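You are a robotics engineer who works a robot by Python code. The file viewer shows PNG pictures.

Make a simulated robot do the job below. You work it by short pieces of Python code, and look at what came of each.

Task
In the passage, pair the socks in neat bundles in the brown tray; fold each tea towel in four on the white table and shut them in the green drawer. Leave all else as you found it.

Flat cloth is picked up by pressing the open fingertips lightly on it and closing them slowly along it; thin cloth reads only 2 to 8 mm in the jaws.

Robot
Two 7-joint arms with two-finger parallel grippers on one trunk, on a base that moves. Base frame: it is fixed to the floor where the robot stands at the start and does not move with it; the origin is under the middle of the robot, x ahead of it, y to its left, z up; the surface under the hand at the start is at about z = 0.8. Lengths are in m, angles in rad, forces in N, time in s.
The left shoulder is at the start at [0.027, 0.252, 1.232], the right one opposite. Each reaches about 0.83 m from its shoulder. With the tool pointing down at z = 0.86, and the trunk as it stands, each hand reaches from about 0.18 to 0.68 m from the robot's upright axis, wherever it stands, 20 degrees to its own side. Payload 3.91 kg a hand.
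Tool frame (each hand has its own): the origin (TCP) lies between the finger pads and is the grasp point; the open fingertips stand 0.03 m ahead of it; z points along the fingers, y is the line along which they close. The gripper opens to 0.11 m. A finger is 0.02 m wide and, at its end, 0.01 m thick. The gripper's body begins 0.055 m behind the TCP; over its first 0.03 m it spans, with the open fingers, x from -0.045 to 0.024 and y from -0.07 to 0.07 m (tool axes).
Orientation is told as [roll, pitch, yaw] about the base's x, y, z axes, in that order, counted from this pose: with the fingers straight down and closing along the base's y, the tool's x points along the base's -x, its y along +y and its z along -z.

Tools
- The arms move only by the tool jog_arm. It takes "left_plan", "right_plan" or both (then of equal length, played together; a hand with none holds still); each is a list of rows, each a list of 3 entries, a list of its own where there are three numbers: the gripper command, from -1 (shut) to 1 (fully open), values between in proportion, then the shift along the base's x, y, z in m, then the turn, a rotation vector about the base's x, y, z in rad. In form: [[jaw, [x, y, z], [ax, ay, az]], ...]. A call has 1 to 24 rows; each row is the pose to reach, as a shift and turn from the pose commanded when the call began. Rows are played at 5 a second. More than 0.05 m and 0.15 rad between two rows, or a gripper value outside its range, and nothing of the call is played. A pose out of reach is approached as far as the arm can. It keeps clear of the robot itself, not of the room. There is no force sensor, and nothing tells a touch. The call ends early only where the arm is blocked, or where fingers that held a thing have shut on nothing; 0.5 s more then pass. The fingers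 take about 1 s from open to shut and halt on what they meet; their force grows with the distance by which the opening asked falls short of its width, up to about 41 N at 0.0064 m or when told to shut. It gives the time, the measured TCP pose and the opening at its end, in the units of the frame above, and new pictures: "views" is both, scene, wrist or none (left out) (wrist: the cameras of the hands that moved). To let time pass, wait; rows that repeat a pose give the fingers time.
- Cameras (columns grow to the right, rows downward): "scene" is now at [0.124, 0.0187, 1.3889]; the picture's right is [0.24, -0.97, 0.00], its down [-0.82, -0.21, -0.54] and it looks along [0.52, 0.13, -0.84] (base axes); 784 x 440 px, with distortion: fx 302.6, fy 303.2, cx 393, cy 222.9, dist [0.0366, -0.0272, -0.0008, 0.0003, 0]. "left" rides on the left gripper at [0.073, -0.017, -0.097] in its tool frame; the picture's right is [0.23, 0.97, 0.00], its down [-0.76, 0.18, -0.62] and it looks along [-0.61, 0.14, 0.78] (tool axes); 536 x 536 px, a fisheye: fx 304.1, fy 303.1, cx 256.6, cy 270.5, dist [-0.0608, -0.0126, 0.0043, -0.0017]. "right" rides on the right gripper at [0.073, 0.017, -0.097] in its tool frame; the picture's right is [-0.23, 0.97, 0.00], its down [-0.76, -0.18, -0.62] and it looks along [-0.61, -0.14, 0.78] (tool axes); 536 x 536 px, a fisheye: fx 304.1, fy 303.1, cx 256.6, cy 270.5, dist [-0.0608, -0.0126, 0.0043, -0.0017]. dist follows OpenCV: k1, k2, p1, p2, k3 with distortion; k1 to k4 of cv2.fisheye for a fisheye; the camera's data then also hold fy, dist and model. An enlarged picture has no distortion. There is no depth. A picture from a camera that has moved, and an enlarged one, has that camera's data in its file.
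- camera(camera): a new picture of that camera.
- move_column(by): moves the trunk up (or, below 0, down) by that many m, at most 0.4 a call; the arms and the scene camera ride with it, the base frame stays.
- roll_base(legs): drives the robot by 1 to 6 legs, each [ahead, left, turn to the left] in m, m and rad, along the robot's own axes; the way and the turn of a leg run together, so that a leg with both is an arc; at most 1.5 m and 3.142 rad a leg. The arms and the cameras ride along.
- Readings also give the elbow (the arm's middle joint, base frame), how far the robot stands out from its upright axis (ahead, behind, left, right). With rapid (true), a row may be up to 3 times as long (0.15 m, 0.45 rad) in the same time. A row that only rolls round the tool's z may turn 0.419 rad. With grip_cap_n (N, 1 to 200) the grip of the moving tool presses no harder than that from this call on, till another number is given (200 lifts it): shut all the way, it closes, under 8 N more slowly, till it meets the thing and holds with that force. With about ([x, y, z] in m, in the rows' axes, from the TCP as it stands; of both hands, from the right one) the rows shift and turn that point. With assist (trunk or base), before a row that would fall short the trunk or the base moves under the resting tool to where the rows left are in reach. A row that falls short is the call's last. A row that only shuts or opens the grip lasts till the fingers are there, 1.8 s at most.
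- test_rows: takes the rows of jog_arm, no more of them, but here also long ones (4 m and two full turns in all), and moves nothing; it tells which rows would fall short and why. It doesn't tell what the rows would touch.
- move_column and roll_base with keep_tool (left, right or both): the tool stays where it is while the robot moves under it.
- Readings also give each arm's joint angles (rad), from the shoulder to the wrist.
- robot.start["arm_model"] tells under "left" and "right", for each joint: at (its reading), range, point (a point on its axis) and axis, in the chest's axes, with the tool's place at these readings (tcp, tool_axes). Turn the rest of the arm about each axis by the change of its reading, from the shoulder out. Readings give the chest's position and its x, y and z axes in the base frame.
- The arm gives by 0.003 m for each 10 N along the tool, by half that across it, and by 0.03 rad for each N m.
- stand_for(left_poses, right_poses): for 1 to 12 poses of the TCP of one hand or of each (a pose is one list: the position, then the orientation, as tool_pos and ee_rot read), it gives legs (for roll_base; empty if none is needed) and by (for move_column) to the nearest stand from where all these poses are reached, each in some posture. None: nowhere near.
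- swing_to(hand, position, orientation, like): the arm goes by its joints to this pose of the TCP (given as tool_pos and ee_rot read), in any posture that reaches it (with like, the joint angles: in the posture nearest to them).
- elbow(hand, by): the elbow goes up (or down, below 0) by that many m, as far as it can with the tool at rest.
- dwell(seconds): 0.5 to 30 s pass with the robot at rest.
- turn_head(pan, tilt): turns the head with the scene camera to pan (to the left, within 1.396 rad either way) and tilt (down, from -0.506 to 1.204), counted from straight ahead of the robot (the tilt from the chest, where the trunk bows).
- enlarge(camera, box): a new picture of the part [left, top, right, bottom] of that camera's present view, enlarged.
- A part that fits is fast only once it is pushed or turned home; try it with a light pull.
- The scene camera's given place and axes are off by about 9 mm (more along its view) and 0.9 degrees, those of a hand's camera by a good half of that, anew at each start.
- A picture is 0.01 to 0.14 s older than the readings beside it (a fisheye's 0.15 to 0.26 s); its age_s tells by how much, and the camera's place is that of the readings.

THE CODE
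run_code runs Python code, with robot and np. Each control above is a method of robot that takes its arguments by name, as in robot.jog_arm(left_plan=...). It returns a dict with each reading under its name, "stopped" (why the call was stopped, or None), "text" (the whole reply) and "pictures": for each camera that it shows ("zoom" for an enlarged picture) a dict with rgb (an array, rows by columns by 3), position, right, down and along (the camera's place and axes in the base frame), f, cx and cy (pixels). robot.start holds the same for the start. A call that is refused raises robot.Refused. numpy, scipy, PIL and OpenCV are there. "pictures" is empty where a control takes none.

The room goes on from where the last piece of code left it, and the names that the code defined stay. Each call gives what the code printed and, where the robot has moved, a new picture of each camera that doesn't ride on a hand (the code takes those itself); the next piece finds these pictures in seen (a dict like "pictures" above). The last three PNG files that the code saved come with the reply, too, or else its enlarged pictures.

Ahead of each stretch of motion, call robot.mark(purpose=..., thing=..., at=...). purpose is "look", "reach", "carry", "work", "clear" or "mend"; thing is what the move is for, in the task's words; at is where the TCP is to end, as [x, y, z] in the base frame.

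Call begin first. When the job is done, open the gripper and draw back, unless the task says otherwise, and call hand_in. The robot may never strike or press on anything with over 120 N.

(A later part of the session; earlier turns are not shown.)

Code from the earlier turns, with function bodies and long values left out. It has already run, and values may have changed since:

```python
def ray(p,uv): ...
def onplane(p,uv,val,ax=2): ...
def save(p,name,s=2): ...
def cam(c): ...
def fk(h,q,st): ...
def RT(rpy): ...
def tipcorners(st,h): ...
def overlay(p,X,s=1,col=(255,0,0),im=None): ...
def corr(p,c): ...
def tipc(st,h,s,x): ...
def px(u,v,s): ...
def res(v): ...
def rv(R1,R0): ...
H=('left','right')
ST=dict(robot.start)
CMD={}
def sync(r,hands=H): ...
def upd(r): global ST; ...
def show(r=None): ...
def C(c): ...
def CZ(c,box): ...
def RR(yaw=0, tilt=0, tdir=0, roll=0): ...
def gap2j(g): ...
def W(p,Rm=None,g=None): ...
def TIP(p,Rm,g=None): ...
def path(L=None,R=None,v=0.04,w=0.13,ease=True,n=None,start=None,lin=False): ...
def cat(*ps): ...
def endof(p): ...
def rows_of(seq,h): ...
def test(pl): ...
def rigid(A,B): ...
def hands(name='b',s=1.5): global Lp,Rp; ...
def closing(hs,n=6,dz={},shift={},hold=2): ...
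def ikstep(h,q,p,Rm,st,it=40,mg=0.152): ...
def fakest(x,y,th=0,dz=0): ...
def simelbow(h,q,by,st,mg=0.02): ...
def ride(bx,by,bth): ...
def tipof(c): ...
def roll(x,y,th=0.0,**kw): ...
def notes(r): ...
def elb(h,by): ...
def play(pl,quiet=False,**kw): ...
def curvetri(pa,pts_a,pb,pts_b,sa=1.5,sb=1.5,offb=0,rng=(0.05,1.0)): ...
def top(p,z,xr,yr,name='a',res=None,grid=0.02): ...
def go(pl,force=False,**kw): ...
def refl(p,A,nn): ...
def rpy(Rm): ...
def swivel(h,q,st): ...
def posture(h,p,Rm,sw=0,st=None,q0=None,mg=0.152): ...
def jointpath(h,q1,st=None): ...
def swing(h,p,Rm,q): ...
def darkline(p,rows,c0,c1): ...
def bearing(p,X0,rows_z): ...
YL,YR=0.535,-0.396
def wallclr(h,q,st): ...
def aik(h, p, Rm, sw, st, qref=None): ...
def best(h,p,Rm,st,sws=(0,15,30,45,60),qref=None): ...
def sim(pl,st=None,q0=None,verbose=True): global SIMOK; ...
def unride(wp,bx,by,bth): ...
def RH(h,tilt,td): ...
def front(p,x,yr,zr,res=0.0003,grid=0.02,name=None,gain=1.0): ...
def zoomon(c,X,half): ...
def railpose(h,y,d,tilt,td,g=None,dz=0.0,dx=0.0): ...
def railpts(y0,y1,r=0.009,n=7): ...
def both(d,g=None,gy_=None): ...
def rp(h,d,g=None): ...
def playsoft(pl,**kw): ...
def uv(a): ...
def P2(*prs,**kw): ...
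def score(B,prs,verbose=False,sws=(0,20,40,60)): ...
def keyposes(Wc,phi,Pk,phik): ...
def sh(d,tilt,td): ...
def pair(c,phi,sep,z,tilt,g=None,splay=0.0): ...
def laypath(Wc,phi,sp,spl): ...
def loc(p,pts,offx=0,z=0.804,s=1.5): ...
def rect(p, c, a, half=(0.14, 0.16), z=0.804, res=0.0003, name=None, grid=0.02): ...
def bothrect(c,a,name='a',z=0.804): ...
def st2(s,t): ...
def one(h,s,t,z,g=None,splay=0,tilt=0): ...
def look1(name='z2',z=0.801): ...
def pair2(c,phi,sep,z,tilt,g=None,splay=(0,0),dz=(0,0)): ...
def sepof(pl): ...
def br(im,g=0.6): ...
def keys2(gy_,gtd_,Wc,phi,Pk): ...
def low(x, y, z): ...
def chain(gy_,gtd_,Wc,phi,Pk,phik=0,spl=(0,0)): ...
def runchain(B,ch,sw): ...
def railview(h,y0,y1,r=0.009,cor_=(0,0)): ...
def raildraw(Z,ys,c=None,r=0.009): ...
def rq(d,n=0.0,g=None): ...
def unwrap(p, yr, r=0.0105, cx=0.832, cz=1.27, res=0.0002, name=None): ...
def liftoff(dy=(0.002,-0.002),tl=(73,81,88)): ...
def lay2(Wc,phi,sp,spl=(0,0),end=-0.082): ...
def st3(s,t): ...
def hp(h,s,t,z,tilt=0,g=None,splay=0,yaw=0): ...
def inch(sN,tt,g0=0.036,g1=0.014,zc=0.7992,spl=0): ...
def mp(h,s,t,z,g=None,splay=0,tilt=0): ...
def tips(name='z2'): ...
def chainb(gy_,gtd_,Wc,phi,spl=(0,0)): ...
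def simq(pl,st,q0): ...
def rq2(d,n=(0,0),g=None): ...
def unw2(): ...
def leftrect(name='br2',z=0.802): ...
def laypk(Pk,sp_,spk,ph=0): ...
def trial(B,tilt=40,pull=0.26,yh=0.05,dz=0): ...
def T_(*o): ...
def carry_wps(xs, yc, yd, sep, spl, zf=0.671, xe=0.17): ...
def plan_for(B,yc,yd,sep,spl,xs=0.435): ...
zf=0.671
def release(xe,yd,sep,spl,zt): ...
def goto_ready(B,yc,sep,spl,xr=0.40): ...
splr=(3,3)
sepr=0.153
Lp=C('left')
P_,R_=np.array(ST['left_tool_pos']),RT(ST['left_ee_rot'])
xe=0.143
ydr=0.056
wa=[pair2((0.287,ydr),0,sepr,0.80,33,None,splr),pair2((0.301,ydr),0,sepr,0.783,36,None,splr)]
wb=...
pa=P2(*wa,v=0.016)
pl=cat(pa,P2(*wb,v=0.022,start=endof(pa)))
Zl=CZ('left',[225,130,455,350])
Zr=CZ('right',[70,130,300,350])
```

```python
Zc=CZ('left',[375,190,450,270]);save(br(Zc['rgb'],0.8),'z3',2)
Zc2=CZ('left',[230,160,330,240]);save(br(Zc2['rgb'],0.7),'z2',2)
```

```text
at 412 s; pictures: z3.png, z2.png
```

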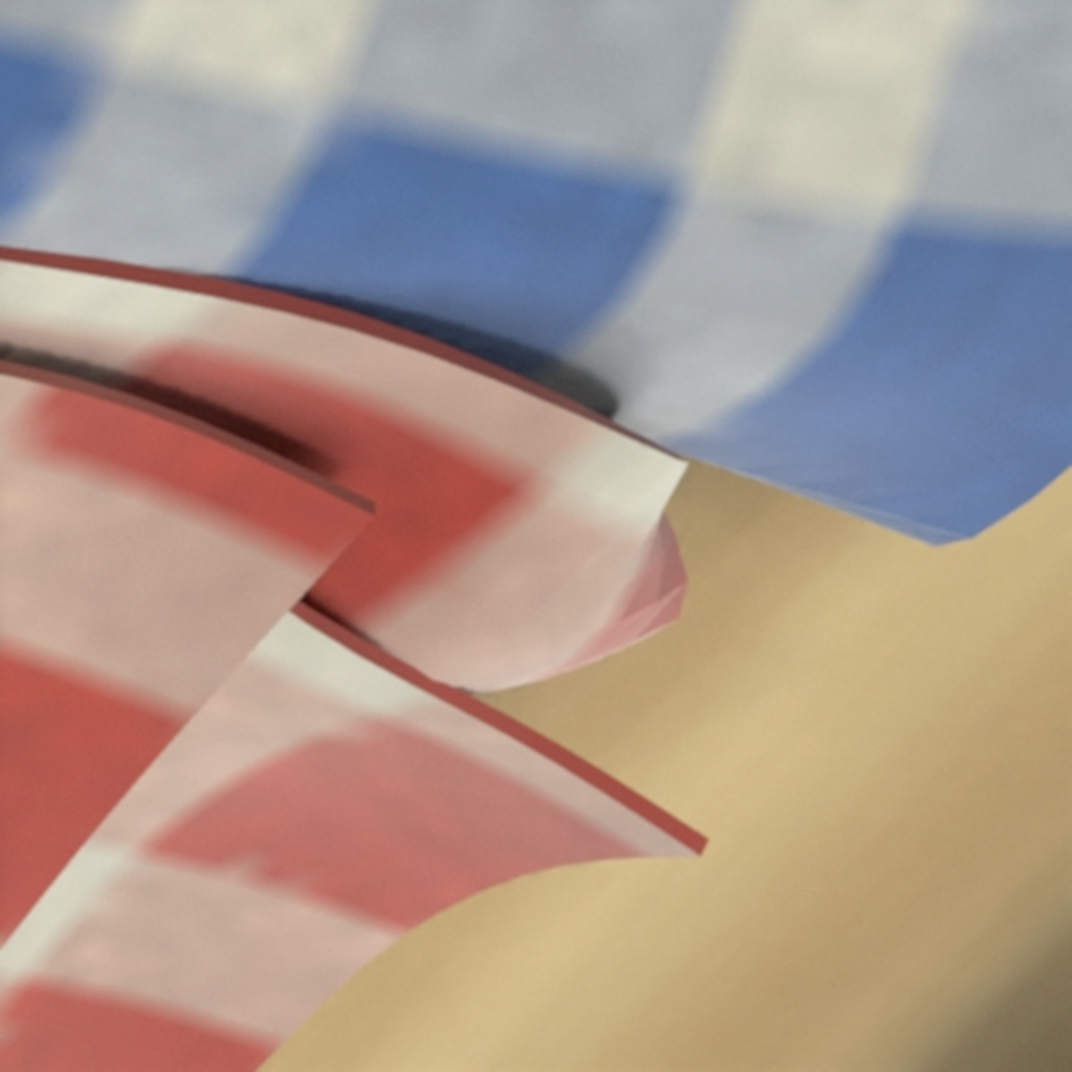

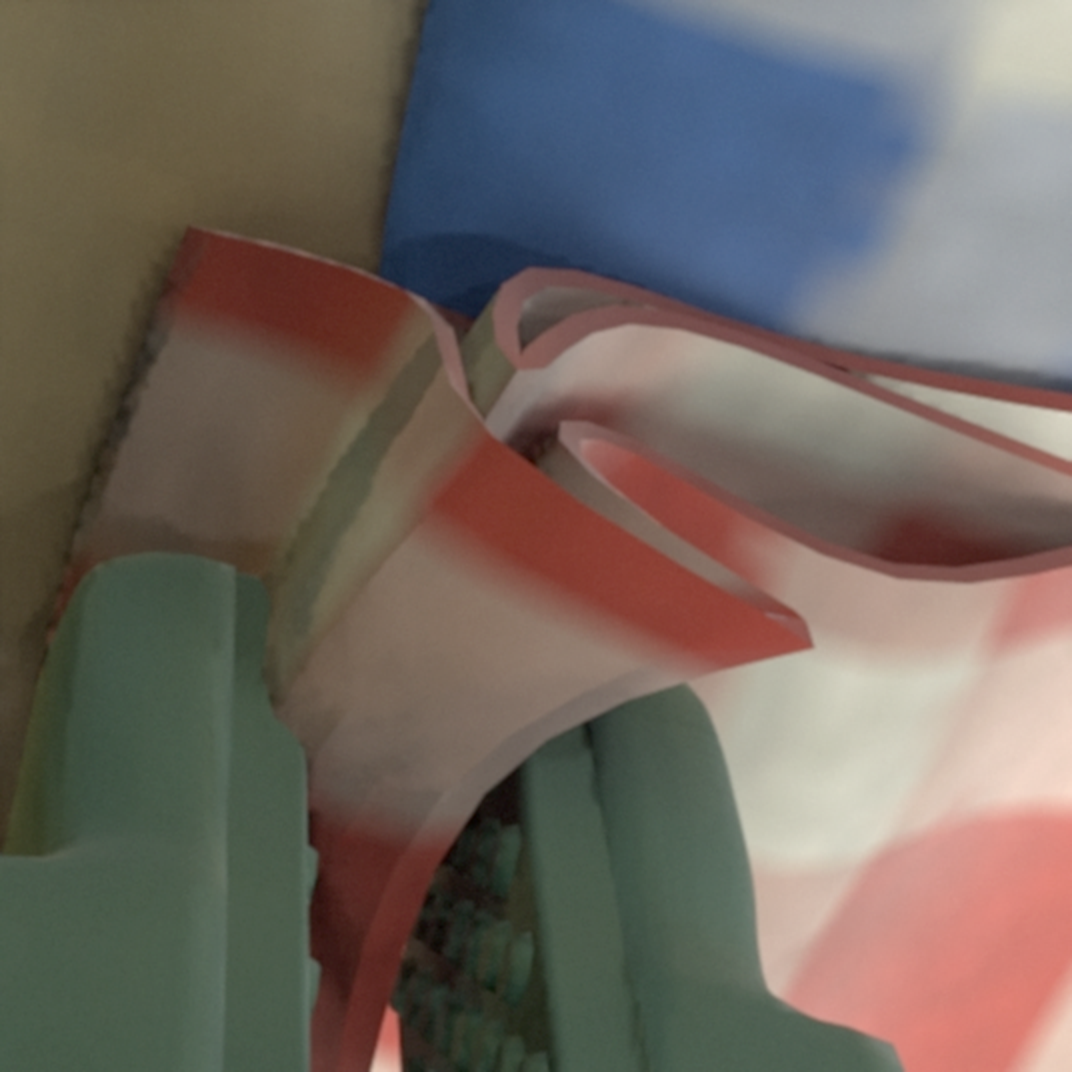

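```python
robot.mark(purpose='mend',thing='red tea towel',at=[0.125,0.044-sepr/2,0.77])
go(P2(pair2((0.135,0.049),0,sepr,0.715,8,None,splr),pair2((0.130,0.044),0,sepr,0.742,8,None,splr),v=0.02))
Zl=CZ('left',[200,110,440,350]);Zr=CZ('right',[80,110,320,350])
save(br(Zl['rgb'],0.7),'z1',2);save(br(Zr['rgb'],0.7),'z2',2)
```

```text
sim left n 4 wall clr 0.123 @ 0 elb y 0.333 0.34 zmin 0.927 maxerr 0.0001 q2min 0.11 q [-0.04  0.11 -0.71  1.98 -0.08 -1.63 -0.87]
 sim right n 4 wall clr 0.048 @ 3 elb y -0.276 -0.264 zmin 0.933 maxerr 0.0002 q2min 0.29 q [ 0.04  0.33 -0.8   2.04  0.09 -1.61 -0.71]
t 412.9 stopped None base [-0.1029, 0.0675, 0.004] out [0.28, 0.28, 0.37, 0.41] chest [-0.1166, 0.0624, 1.2609]
  left [0.1256, 0.1222, 0.7719] [0.141, -0.054, -1.579] gap 0.0077 elb [-0.1091, 0.358, 0.927] q [0.035, 0.197, -0.808, 1.983, 0.0, -1.637, -0.752]
  right [0.1263, -0.0337, 0.7717] [-0.142, -0.049, 1.579] gap 0.0031 elb [-0.1019, -0.2749, 0.9351] q [0.045, 0.325, -0.801, 2.044, 0.087, -1.616, -0.712]
   err left [-0.0002  0.0001  0.0002] [-0.002 -0.001 -0.001]
   err right [0.0005 0.0004 0.    ] [-0.003 -0.002  0.001]
at 413 s; pictures: scene, z1.png, z2.png
```

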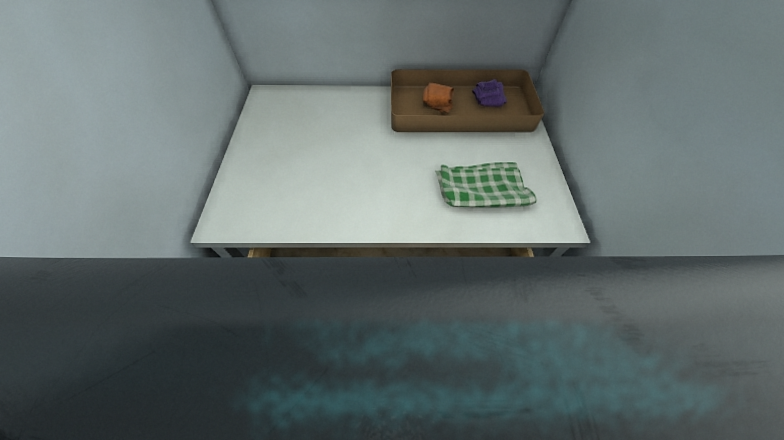

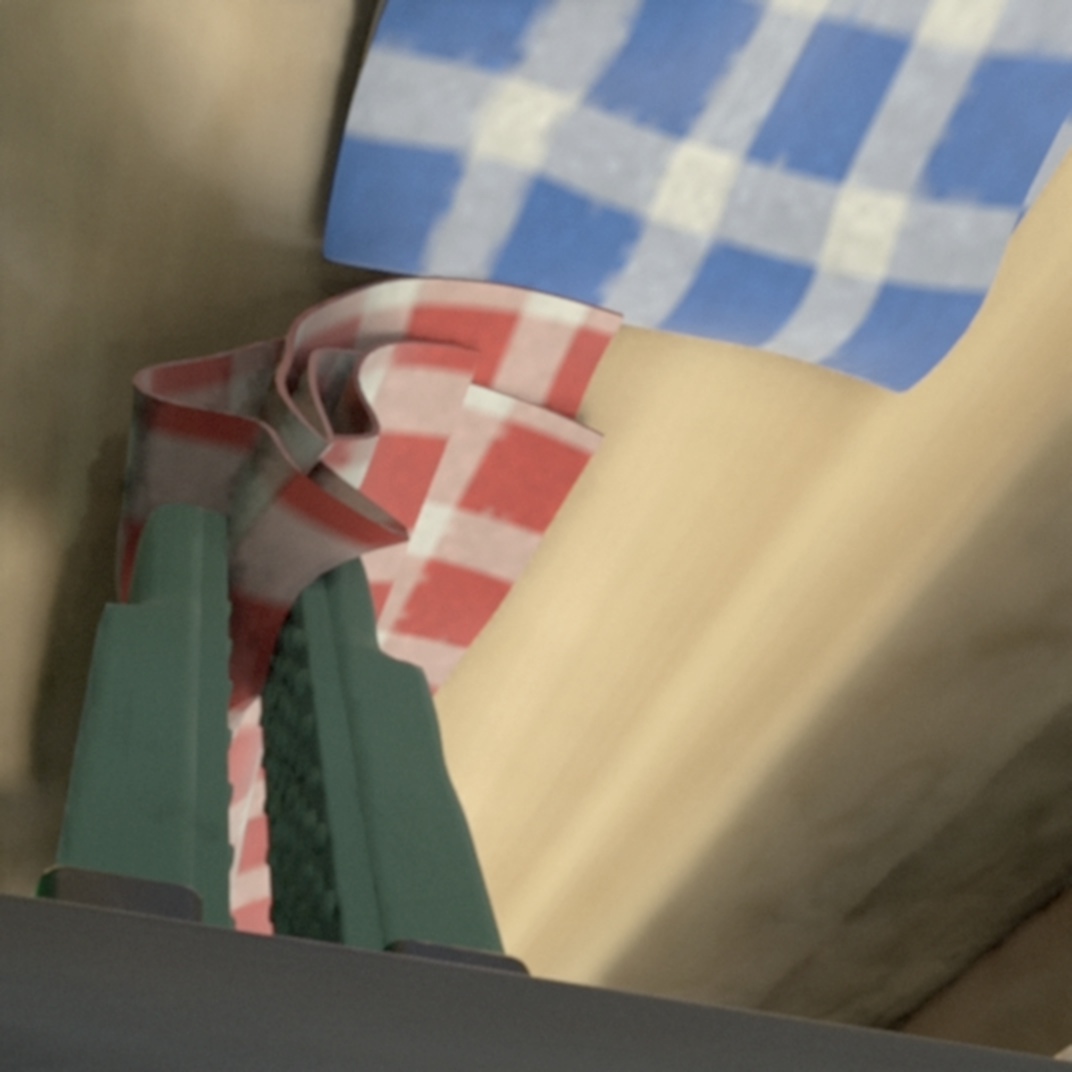

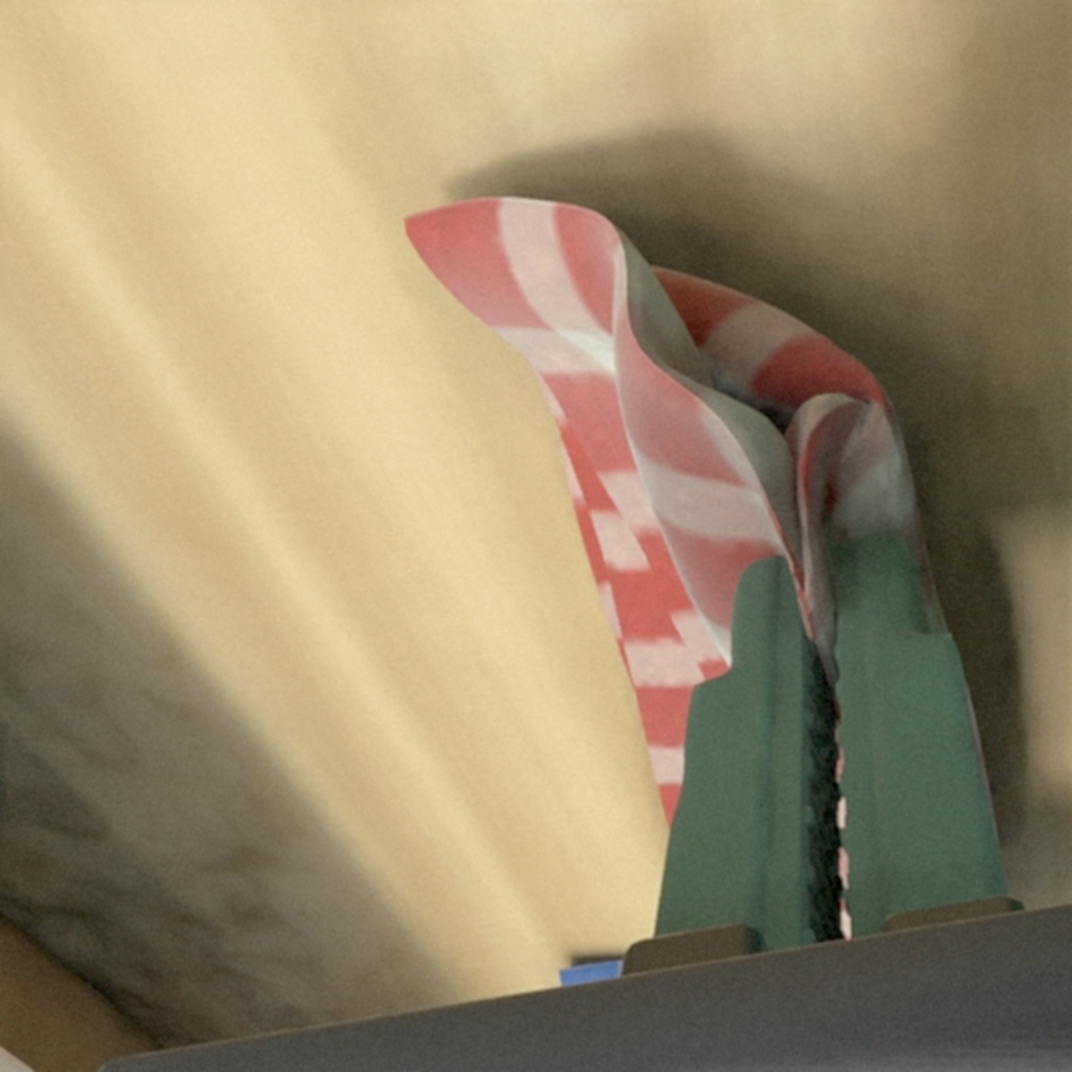

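```python
print(onplane(Zl,np.array([(622,317),(602,434),(440,690)])/2,0.674).round(3).tolist(),onplane(Zl,np.array([(476,350)])/2,0.678).round(3))
print(onplane(Zr,np.array([(405,220)])/2,0.688).round(3).tolist(),onplane(Zr,np.array([(545,385),(600,580),(668,820)])/2,0.674).round(3).tolist())
print('blue',onplane(Zl,np.array([(325,258),(900,390)])/2,0.68).round(3).tolist())
hands('b',1.2)
print('panel',onplane(Lp,np.array([(130,200)])/1.2,0.671).round(3))
```

```text
[[0.208, 0.146, 0.674], [0.215, 0.124, 0.674], [0.207, 0.054, 0.674]] [[0.18  0.137 0.678]]
[[0.199, -0.085, 0.688]] [[0.194, -0.049, 0.674], [0.201, -0.003, 0.674], [0.212, 0.077, 0.674]]
blue [[0.146, 0.147, 0.68], [0.269, 0.146, 0.68]]
panel [[0.033 0.108 0.671]]
at 415 s; pictures: b.png
```

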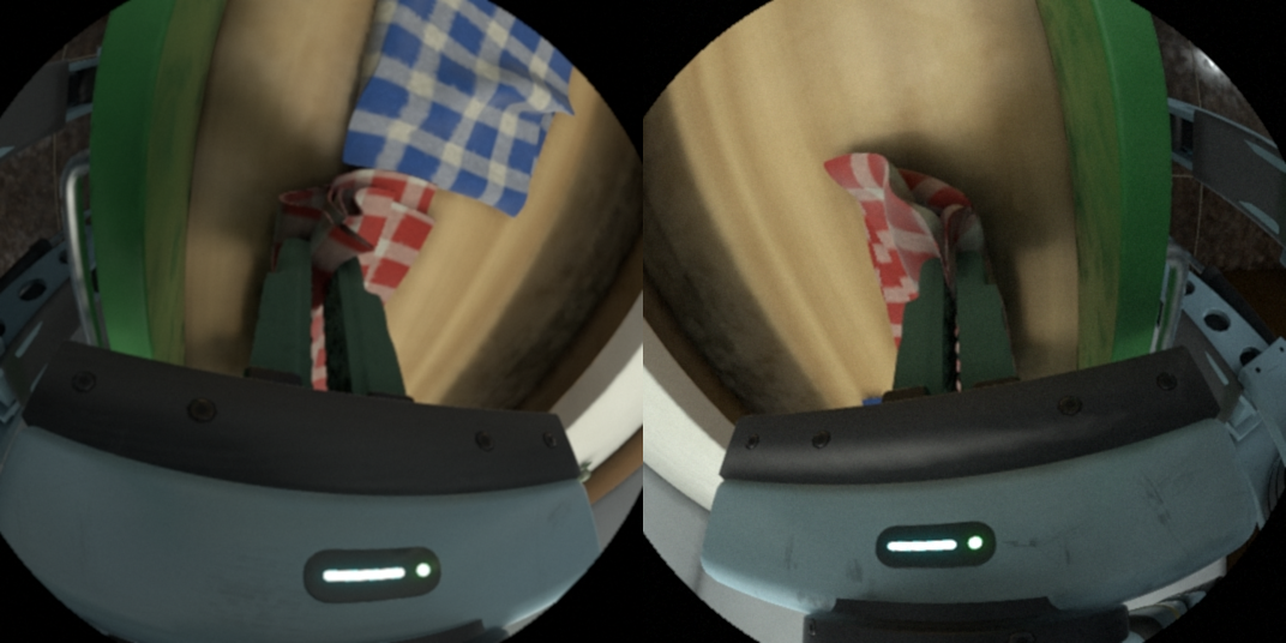

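```python
ydr=0.046
robot.mark(purpose='carry',thing='red tea towel',at=[0.105,ydr-sepr/2,0.726])
go(P2(pair2((0.116,ydr),0,sepr,0.718,5,None,splr),pair2((0.106,ydr),0,sepr,0.695,2,None,splr),v=0.018))
tips('z1')
```

```text
sim left n 4 wall clr 0.104 @ 1 elb y 0.356 0.359 zmin 0.927 maxerr 0.0001 q2min 0.19 q [ 0.02  0.19 -0.79  1.84  0.06 -1.57 -0.76]
 sim right n 4 wall clr 0.049 @ 0 elb y -0.275 -0.27 zmin 0.934 maxerr 0.0001 q2min 0.31 q [ 0.02  0.31 -0.8   1.9   0.14 -1.54 -0.73]
t 416.6 stopped None base [-0.1029, 0.0675, 0.004] out [0.28, 0.28, 0.36, 0.4] chest [-0.1166, 0.0624, 1.2609]
  left [0.1048, 0.1242, 0.7244] [0.037, -0.051, -1.572] gap 0.0077 elb [-0.1148, 0.357, 0.927] q [0.016, 0.192, -0.798, 1.843, 0.058, -1.564, -0.759]
  right [0.1048, -0.0312, 0.7245] [-0.04, -0.051, 1.574] gap 0.0031 elb [-0.1081, -0.27, 0.9341] q [0.026, 0.309, -0.806, 1.901, 0.136, -1.538, -0.721]
   err left [-0.0002  0.0001 -0.0005] [ 0.001 -0.002  0.001]
   err right [-0.0002  0.0009 -0.0004] [-0.001 -0.005  0.001]
at 417 s; pictures: scene, z1.png
```

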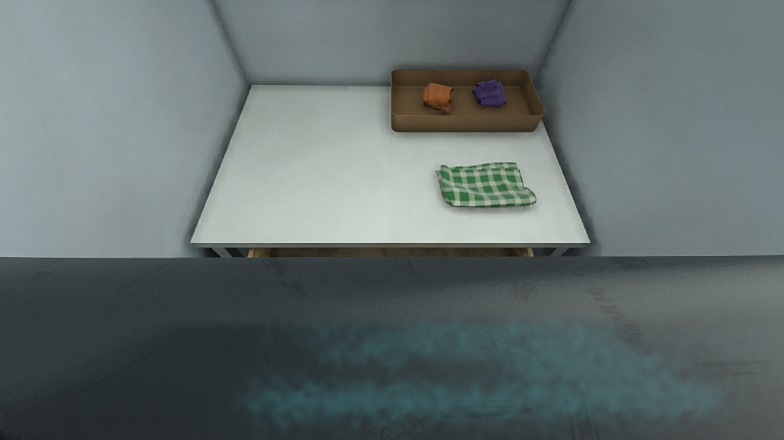

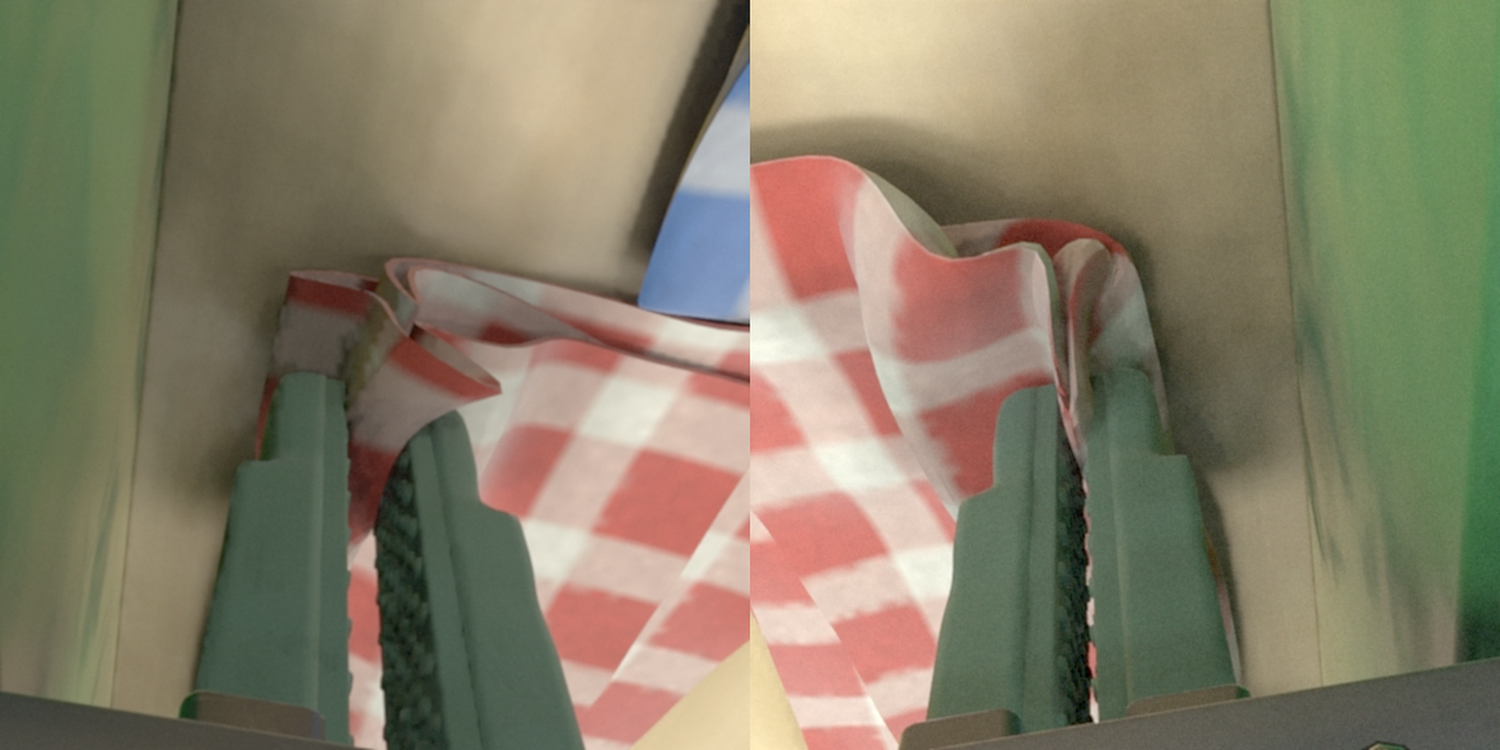

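```python
up=pair2((0.17,ydr),0,sepr,0.785,14,0.04,splr)
robot.mark(purpose='clear',thing='red tea towel',at=[float(x) for x in up['right'][0]])
pl=P2(pair2((0.106,ydr),0,sepr,0.697,2,0.018,splr),pair2((0.105,ydr),0,sepr,0.704,2,0.024,splr),pair2((0.102,ydr),0,sepr,0.722,2,0.026,splr),n=4,ease=False)
pl=cat(pl,P2(pair2((0.108,ydr),0,sepr,0.75,6,0.03,splr),up,v=0.03,start=endof(pl)))
go(pl)
Zl=CZ('left',[60,80,340,340]);Zr=CZ('right',[200,80,470,340])
top(Zl,0.678,(0.05,0.29),(-0.11,0.21),'z1');top(Zr,0.678,(0.05,0.29),(-0.11,0.21),'z2');hands('b',1.3)
```

```text
sim left n 9 wall clr 0.101 @ 5 elb y 0.357 0.362 zmin 0.927 maxerr 0.0 q2min 0.19 q [ 0.11  0.19 -0.8   2.06 -0.03 -1.7  -0.76]
 sim right n 9 wall clr 0.046 @ 5 elb y -0.278 -0.271 zmin 0.934 maxerr 0.0002 q2min 0.31 q [ 0.12  0.32 -0.79  2.12  0.06 -1.67 -0.72]
t 423.9 stopped None base [-0.1029, 0.0675, 0.004] out [0.31, 0.28, 0.38, 0.4] chest [-0.117, 0.0624, 1.2612]
  left [0.1633, 0.1244, 0.8138] [0.239, -0.051, -1.581] gap 0.0383 elb [-0.0599, 0.3768, 0.933] q [0.188, 0.258, -0.887, 2.051, 0.052, -1.696, -0.651]
  right [0.1634, -0.0321, 0.8145] [-0.244, -0.051, 1.585] gap 0.0385 elb [-0.0799, -0.2709, 0.935] q [0.112, 0.309, -0.784, 2.115, 0.061, -1.676, -0.73]
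   err left [ 0.0005  0.0003 -0.0003] [-0.     0.006  0.002]
   err right [ 0.0006 -0.      0.0004] [0.    0.001 0.002]
at 424 s; pictures: scene, z1.png, z2.png, b.png
```

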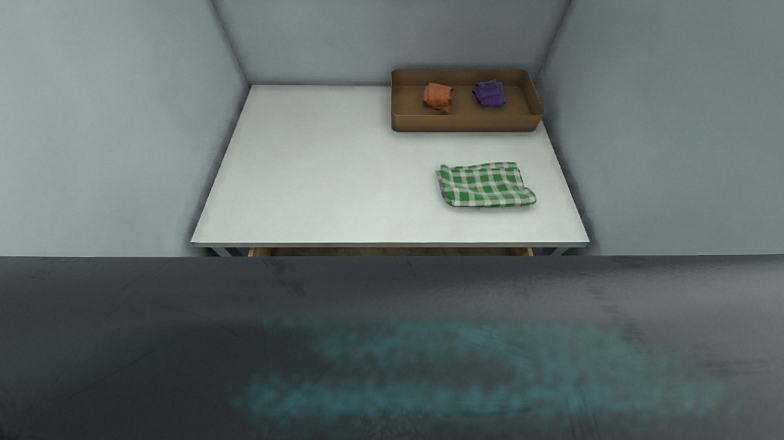

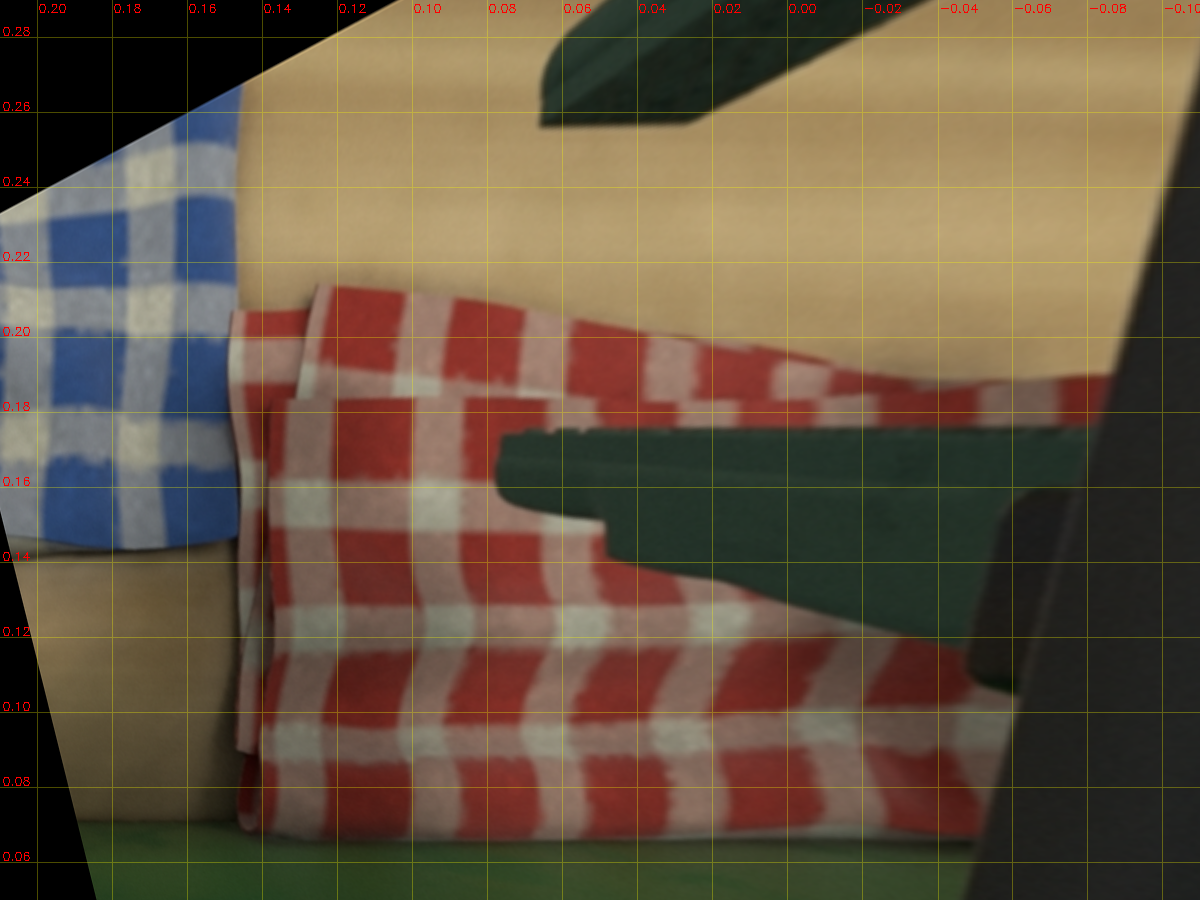

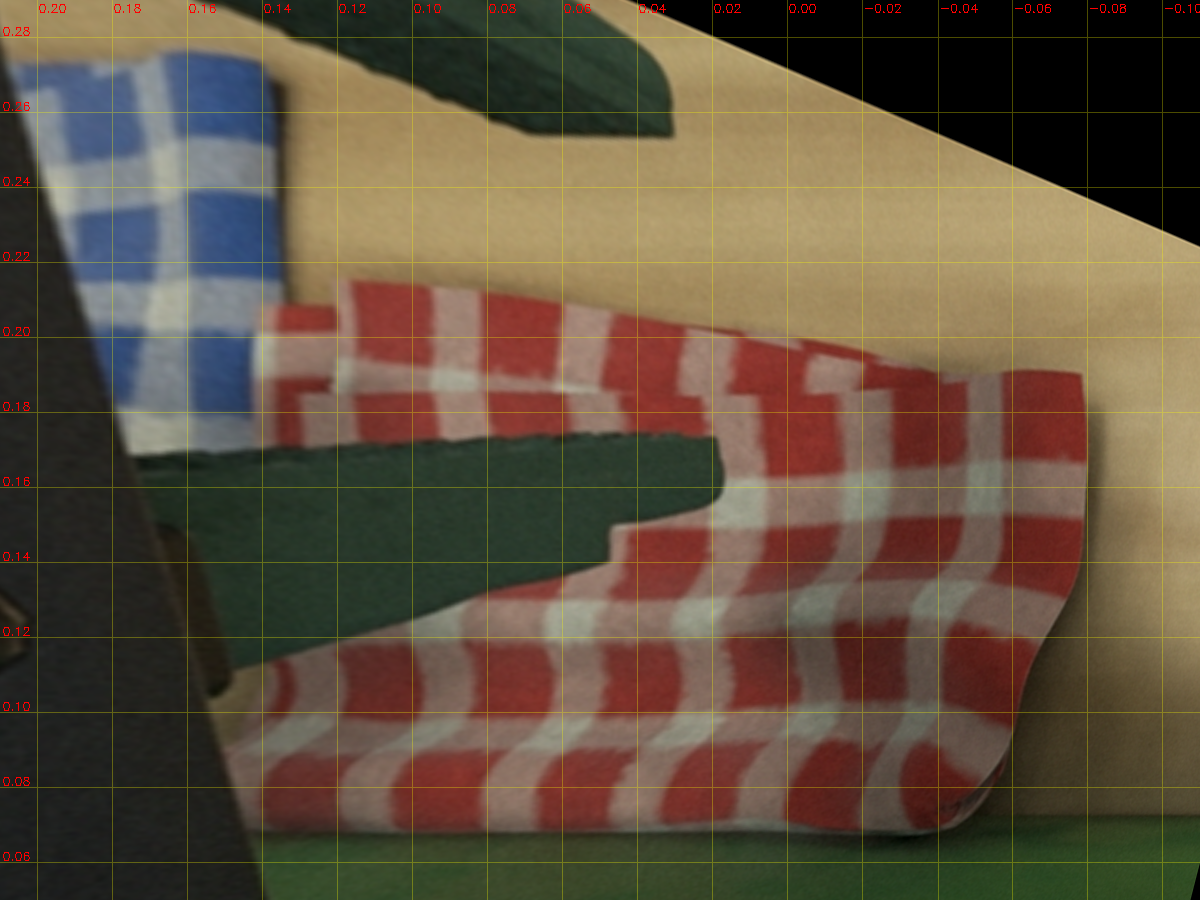

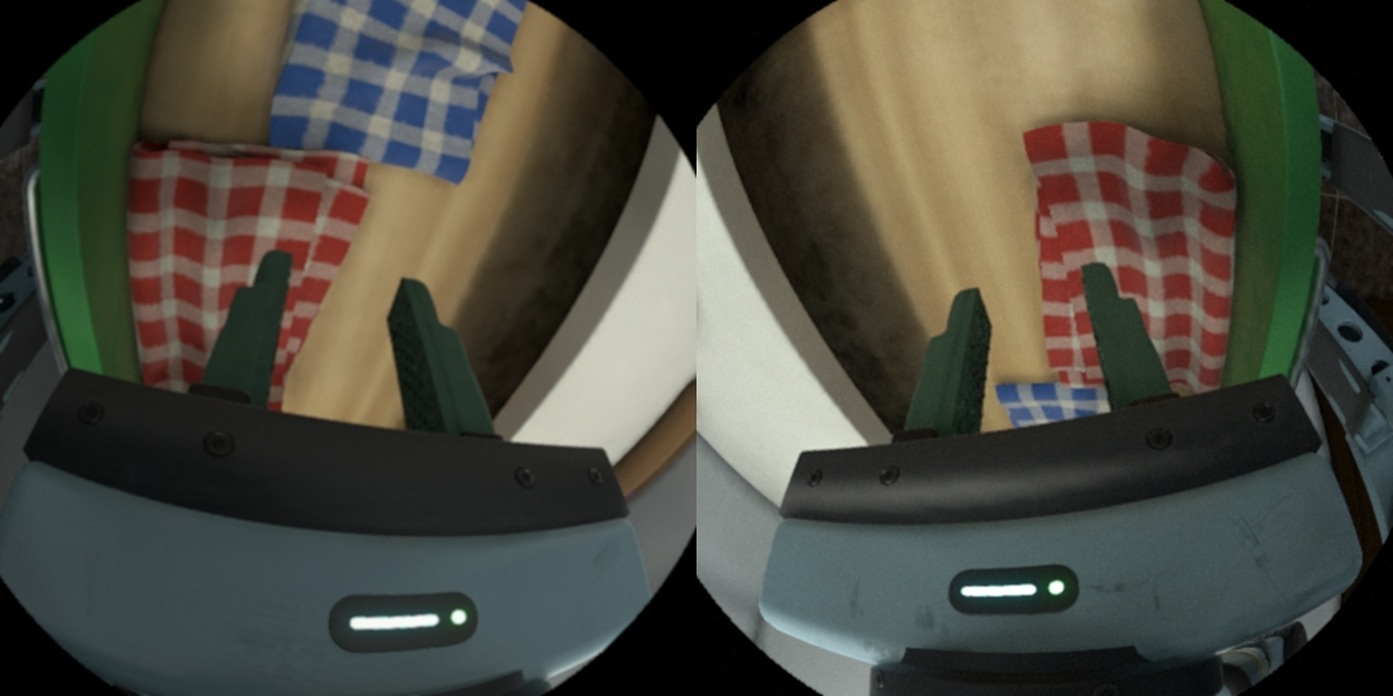

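```python
print('swivels',[round(swivel(h,np.array(ST[h+'_joint angles']),ST)) for h in H])
Bg=(-0.087,0.015,-0.23);ycg=-0.17;sepg=0.152;splg=(6,0)
p1,pre=goto_ready(Bg,ycg,sepg,splg)
print([tipof(a).round(3).tolist() for a in p1['left']])
q1,info=simq(p1,ST,{h:ST[h+'_joint angles'] for h in H});print(info)
st=fakest(*Bg);s1={h:(pre[h][0],pre[h][1],0) for h in H}
p2=P2(pair2((0.42,ycg),0,sepg,0.80,2,None,splg),pair2((0.443,ycg),0,sepg,0.80,2,None,splg),start=s1)
for swr in (None,10,3):
    q=dict(q1)
    if swr is not None: q['right']=aik('right',pre['right'][0],pre['right'][1],swr,st,q1['right'])[0]
    print(swr,'elbow',fk('right',q['right'],st)[2][3].round(3))
    q,info=simq(p2,st,q);print('  ',info)
    q,info=simq(P2(*carry_wps(0.443,ycg,ycg+0.04,sepg,splg),start=endof(p2)),st,q);print('  ',info)
```

```text
swivels [16, 17]
[[0.185, 0.119, 0.802], [0.214, 0.113, 0.829], [0.244, 0.107, 0.848], [0.275, 0.1, 0.855], [0.308, 0.093, 0.86], [0.343, 0.086, 0.863], [0.379, 0.078, 0.865], [0.396, 0.074, 0.865]]
{'left': ('clr 0.094', 'elb 0.094', 'err 0.0000', 'q4 1.41-2.06', 'q6 -1.86', 'body 0.10', 'sw', 19), 'right': ('clr 0.056', 'elb 0.056', 'err 0.0000', 'q4 1.45-2.12', 'q6 -1.84', 'body 0.37', 'sw', 30)}
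None elbow [ 0.059 -0.335  1.009]
   {'left': ('clr 0.221', 'elb 0.299', 'err 0.0000', 'q4 0.80-1.32', 'q6 -1.64', 'body 0.06', 'sw', 18), 'right': ('clr -0.004', 'elb -0.004', 'err 0.0000', 'q4 0.69-1.35', 'q6 -1.62', 'body 0.23', 'sw', 29)}
   {'left': ('clr 0.206', 'elb 0.206', 'err 0.0000', 'q4 0.94-1.98', 'q6 -1.83', 'body 0.08', 'sw', 9), 'right': ('clr -0.038', 'elb -0.038', 'err 0.0001', 'q4 0.87-2.08', 'q6 -1.64', 'body 0.27', 'sw', 31)}
10 elbow [ 0.053 -0.273  0.988]
   {'left': ('clr 0.221', 'elb 0.299', 'err 0.0000', 'q4 0.80-1.32', 'q6 -1.64', 'body 0.06', 'sw', 18), 'right': ('clr 0.045', 'elb 0.053', 'err 0.0000', 'q4 0.69-1.35', 'q6 -1.68', 'body 0.13', 'sw', 11)}
   {'left': ('clr 0.206', 'elb 0.206', 'err 0.0000', 'q4 0.94-1.98', 'q6 -1.83', 'body 0.08', 'sw', 9), 'right': ('clr 0.045', 'elb 0.050', 'err 0.0001', 'q4 0.87-2.08', 'q6 -1.69', 'body 0.14', 'sw', 7)}
3 elbow [ 0.052 -0.25   0.986]
   {'left': ('clr 0.221', 'elb 0.299', 'err 0.0000', 'q4 0.80-1.32', 'q6 -1.64', 'body 0.06', 'sw', 18), 'right': ('clr 0.045', 'elb 0.074', 'err 0.0000', 'q4 0.69-1.35', 'q6 -1.69', 'body 0.08', 'sw', 4)}
   {'left': ('clr 0.206', 'elb 0.206', 'err 0.0000', 'q4 0.94-1.98', 'q6 -1.83', 'body 0.08', 'sw', 9), 'right': ('clr 0.045', 'elb 0.074', 'err 0.0001', 'q4 0.87-2.08', 'q6 -1.69', 'body 0.06', 'sw', -1)}
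at 424 s; pictures: none, as the robot has not moved
```

```python
s0={h:unride((pre[h][0],pre[h][1],gap2j(0.05)),*Bg) for h in H}
mid=pair2((0.262,0.012),5,0.153,0.853,25,None,(4,2))
p1=path(L=[mid['left'],(s0['left'][0],s0['left'][1],0.052)],R=[mid['right'],(s0['right'][0],s0['right'][1],0.052)],v=0.042)
print([tipof(a).round(3).tolist() for a in p1['right']])
robot.mark(purpose='reach',thing='green tea towel',at=[float(x) for x in pre['right'][0]])
go(p1)
print('swivels',[round(swivel(h,np.array(ST[h+'_joint angles']),ST)) for h in H])
z0=fk('right',np.array(ST['right_joint angles']),ST)[2][3]
for sw in (0,3,6,10,20):
    q,e,m=aik('right',CMD['right'][0],CMD['right'][1],sw,ST,ST['right_joint angles']);print(sw,(fk('right',q,ST)[2][3]-z0).round(4),q.round(2))
```

```text
[[0.187, -0.039, 0.802], [0.22, -0.053, 0.83], [0.256, -0.062, 0.85], [0.292, -0.067, 0.856], [0.329, -0.07, 0.861], [0.369, -0.072, 0.864], [0.411, -0.073, 0.865], [0.431, -0.073, 0.865]]
 sim left n 8 wall clr 0.096 @ 0 elb y 0.267 0.367 zmin 0.932 maxerr 0.0 q2min -0.09 q [ 0.71 -0.09 -0.63  1.41  0.16 -1.69 -0.69]
 sim right n 8 wall clr 0.032 @ 2 elb y -0.292 -0.243 zmin 0.937 maxerr 0.0 q2min 0.22 q [ 0.78  0.22 -0.62  1.45  0.45 -1.64 -1.22]
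t 426.0 stopped None base [-0.1029, 0.0675, 0.004] out [0.57, 0.28, 0.31, 0.38] chest [-0.1169, 0.0624, 1.261]
  left [0.3885, 0.0758, 0.8936] [0.244, -0.098, -1.363] gap 0.0502 elb [0.105, 0.2679, 0.997] q [0.719, -0.089, -0.642, 1.407, 0.164, -1.696, -0.688]
  right [0.4241, -0.0747, 0.8945] [-0.243, -0.002, 1.803] gap 0.0506 elb [0.123, -0.2429, 1.012] q [0.782, 0.218, -0.62, 1.452, 0.456, -1.648, -1.216]
   err left [ 0.0001  0.     -0.0003] [ 0.003  0.002 -0.001]
   err right [-0.0002  0.0004  0.0004] [ 0.002  0.002 -0.002]
swivels [17, 32]
0 [-0.0309  0.0949 -0.0265] [ 0.65 -0.1  -0.18  1.45  0.   -1.73 -1.59]
3 [-0.0287  0.0852 -0.0263] [ 0.65 -0.07 -0.22  1.45  0.05 -1.73 -1.55]
6 [-0.0263  0.0756 -0.0256] [ 0.66 -0.04 -0.26  1.45  0.09 -1.73 -1.52]
10 [-0.0229  0.063  -0.0238] [ 0.67  0.   -0.32  1.45  0.15 -1.72 -1.47]
20 [-0.0132  0.0324 -0.0158] [ 0.71  0.11 -0.45  1.45  0.29 -1.7  -1.35]
at 426 s; pictures: scene
```

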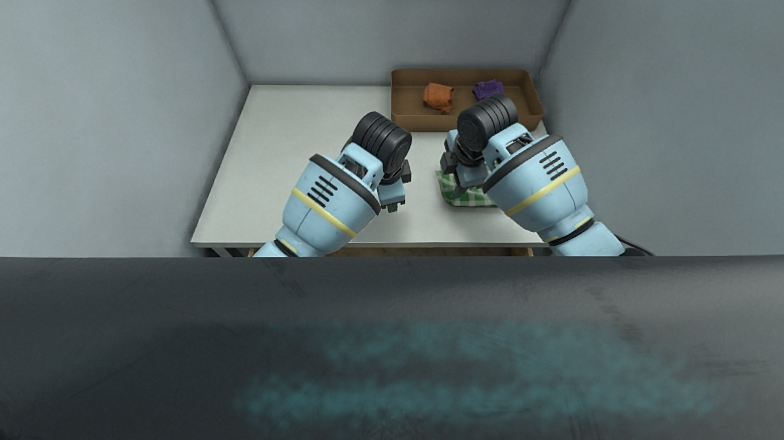

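```python
elb('right',-0.028)
st=fakest(*Bg);q=np.array(ST['right_joint angles'])
print('swivel',swivel('right',q,ST),'elbow at new stand',fk('right',q,st)[2][3].round(3),'clr',wallclr('right',q,st))
if fk('right',q,st)[2][3][1]-0.072-YR>0.045:
    r=roll(*Bg)
    hands('b',1.0)
    Zl=CZ('left',[200,100,430,330]);Zr=CZ('right',[80,110,310,330])
    top(Zl,0.81,(0.37,0.51),(-0.18,-0.03),'z1',grid=0.01);top(Zr,0.81,(0.37,0.51),(-0.31,-0.16),'z2',grid=0.01);
```

```text
elbow right [0.0979, -0.172, 0.986] [0.663, -0.024, -0.279, 1.452, 0.11, -1.728, -1.494] out [0.57, 0.28, 0.31, 0.31]
swivel 7.325455268797644 elbow at new stand [ 0.052 -0.265  0.986] clr 0.044030704144608634
t 429.0 stopped None base [-0.0884, 0.0094, -0.219] out [0.57, 0.28, 0.31, 0.31] chest [-0.1001, 0.0136, 1.2608]
  left [0.3948, -0.0877, 0.8937] [0.246, -0.103, -1.59] gap 0.0502 elb [0.1619, 0.164, 0.9959] q [0.717, -0.087, -0.642, 1.414, 0.164, -1.695, -0.686]
  right [0.3956, -0.2433, 0.8942] [-0.244, 0.0, 1.579] gap 0.0506 elb [0.056, -0.265, 0.9871] q [0.665, -0.023, -0.283, 1.452, 0.115, -1.726, -1.501]
at 429 s; pictures: scene, b.png, z1.png, z2.png
```

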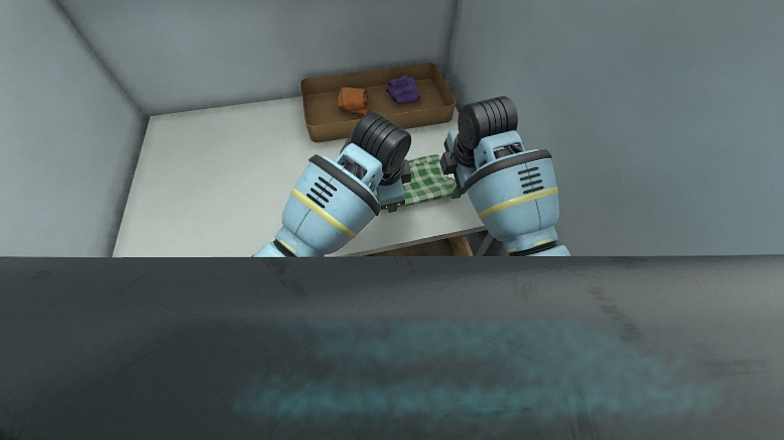

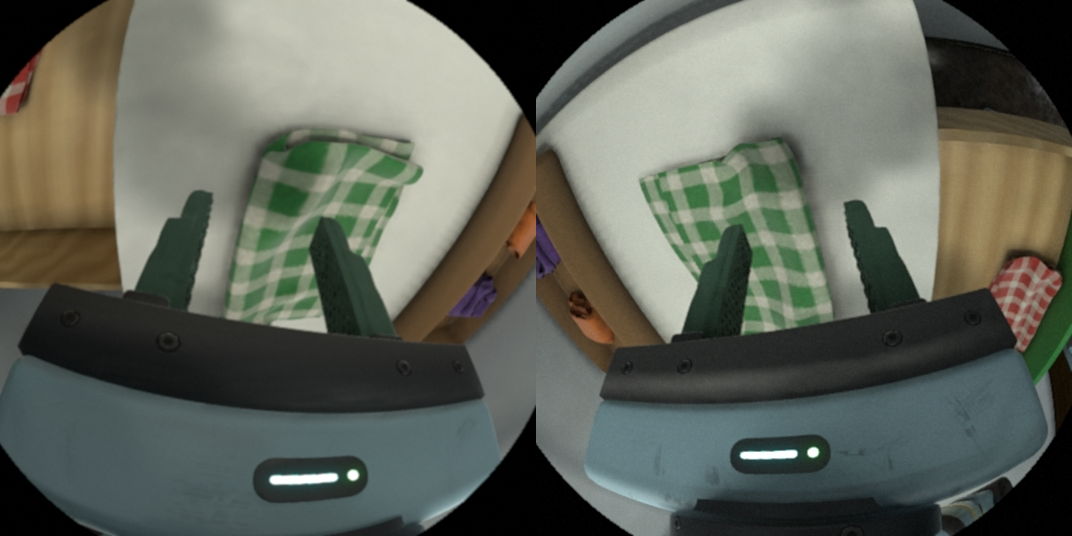

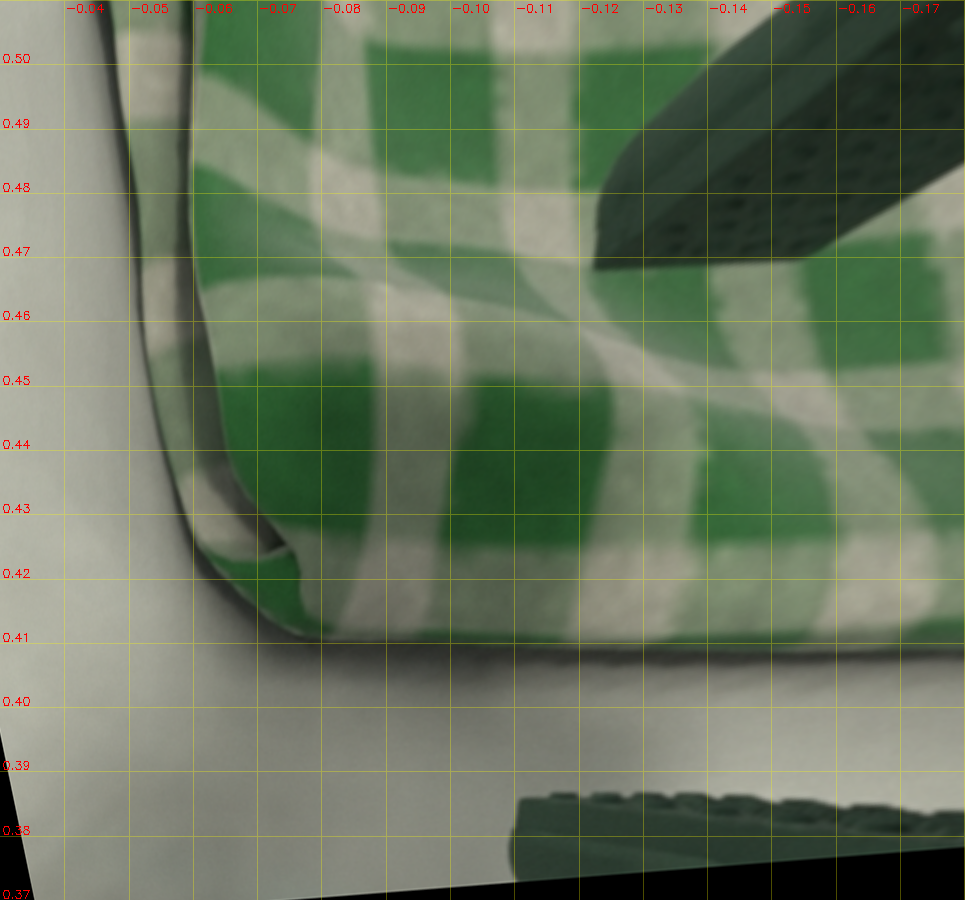

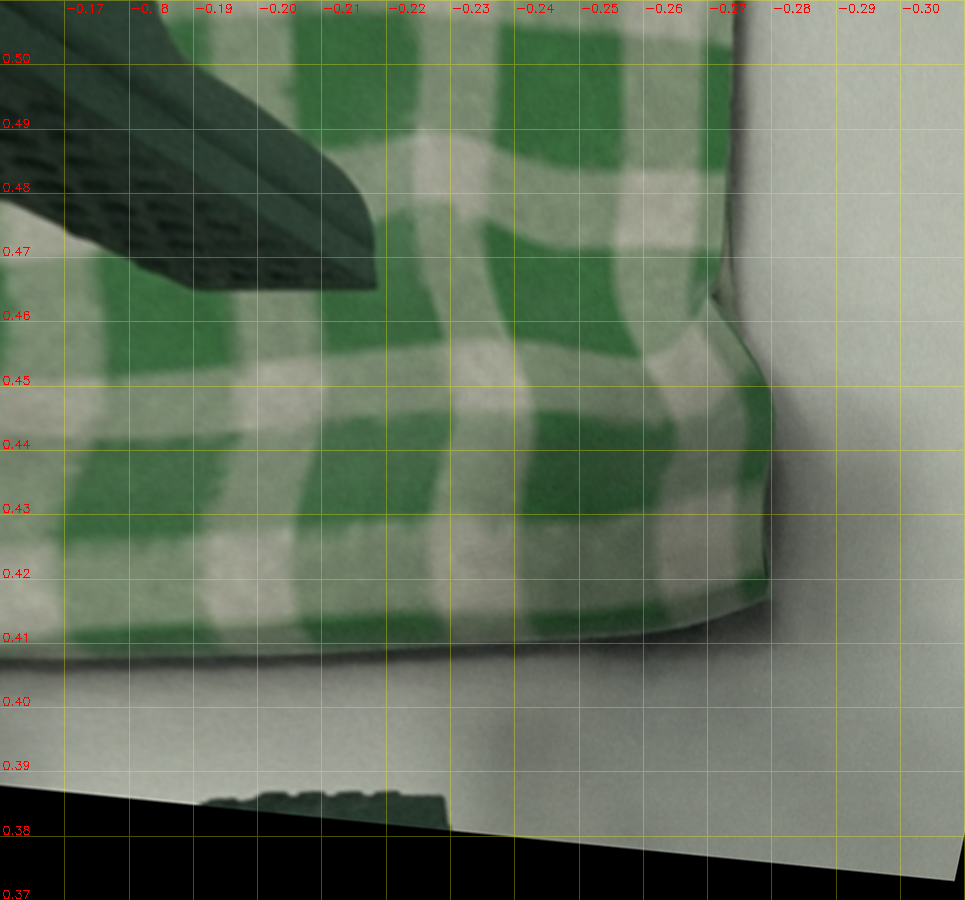

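```python
ycg=-0.173;sepg=0.153
def two(xl,xr,z,tilt,gl,gr,dz=(0,0)):
    a=pair2((xl,ycg),0,sepg,z,tilt,gl,splg,dz);b=pair2((xr,ycg),0,sepg,z,tilt,gr,splg,dz)
    return {'left':a['left'],'right':b['right']}
w=[two(0.418,0.406,0.842,6,0.052,0.058),two(0.421,0.409,0.828,4,0.052,0.058),two(0.4225,0.4255,0.810,3,0.052,0.058),two(0.4225,0.427,0.802,2,0.052,0.058,(0.001,-0.0015))]
robot.mark(purpose='reach',thing='green tea towel',at=[float(x) for x in w[-1]['right'][0]])
pl=P2(*w,v=0.014,lin=True)
print([tipof(a).round(3).tolist() for a in pl['right']])
sim(cat(pl,P2(two(0.445,0.453,0.802,2,0,0),start=endof(pl))))
go(pl)
tips()
```

```text
[[0.404, -0.245, 0.86], [0.405, -0.247, 0.849], [0.407, -0.25, 0.839], [0.41, -0.25, 0.826], [0.419, -0.25, 0.817], [0.426, -0.25, 0.806], [0.427, -0.25, 0.8]]
 sim left n 11 wall clr 0.22 @ 0 elb y 0.125 0.16 zmin 1.001 maxerr 0.0001 q2min -0.18 q [ 0.93 -0.18 -0.53  0.78  0.31 -1.47 -0.85]
 sim right n 11 wall clr 0.042 @ 2 elb y -0.264 -0.253 zmin 0.991 maxerr 0.0002 q2min -0.11 q [ 1.02 -0.11 -0.27  0.62  0.14 -1.47 -1.55]
 sim left n 7 wall clr 0.22 @ 0 elb y 0.135 0.16 zmin 1.001 maxerr 0.0001 q2min -0.16 q [ 0.85 -0.16 -0.55  0.94  0.3  -1.54 -0.81]
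 sim right n 7 wall clr 0.042 @ 2 elb y -0.264 -0.258 zmin 0.991 maxerr 0.0002 q2min -0.08 q [ 0.88 -0.08 -0.28  0.88  0.13 -1.59 -1.53]
t 430.8 stopped None base [-0.0884, 0.0093, -0.219] out [0.61, 0.28, 0.32, 0.31] chest [-0.1007, 0.0133, 1.2611]
  left [0.4205, -0.0941, 0.8338] [0.042, -0.107, -1.578] gap 0.0502 elb [0.187, 0.1359, 1.0291] q [0.845, -0.161, -0.557, 0.953, 0.295, -1.541, -0.806]
  right [0.4263, -0.2498, 0.8325] [-0.038, 0.005, 1.571] gap 0.0563 elb [0.111, -0.2591, 1.036] q [0.88, -0.077, -0.284, 0.881, 0.133, -1.585, -1.527]
   err left [-0.001  -0.0007  0.001 ] [-0.002 -0.007 -0.003]
   err right [ 0.0003 -0.0003  0.002 ] [-0.005 -0.003  0.   ]
at 431 s; pictures: scene, z2.png
```

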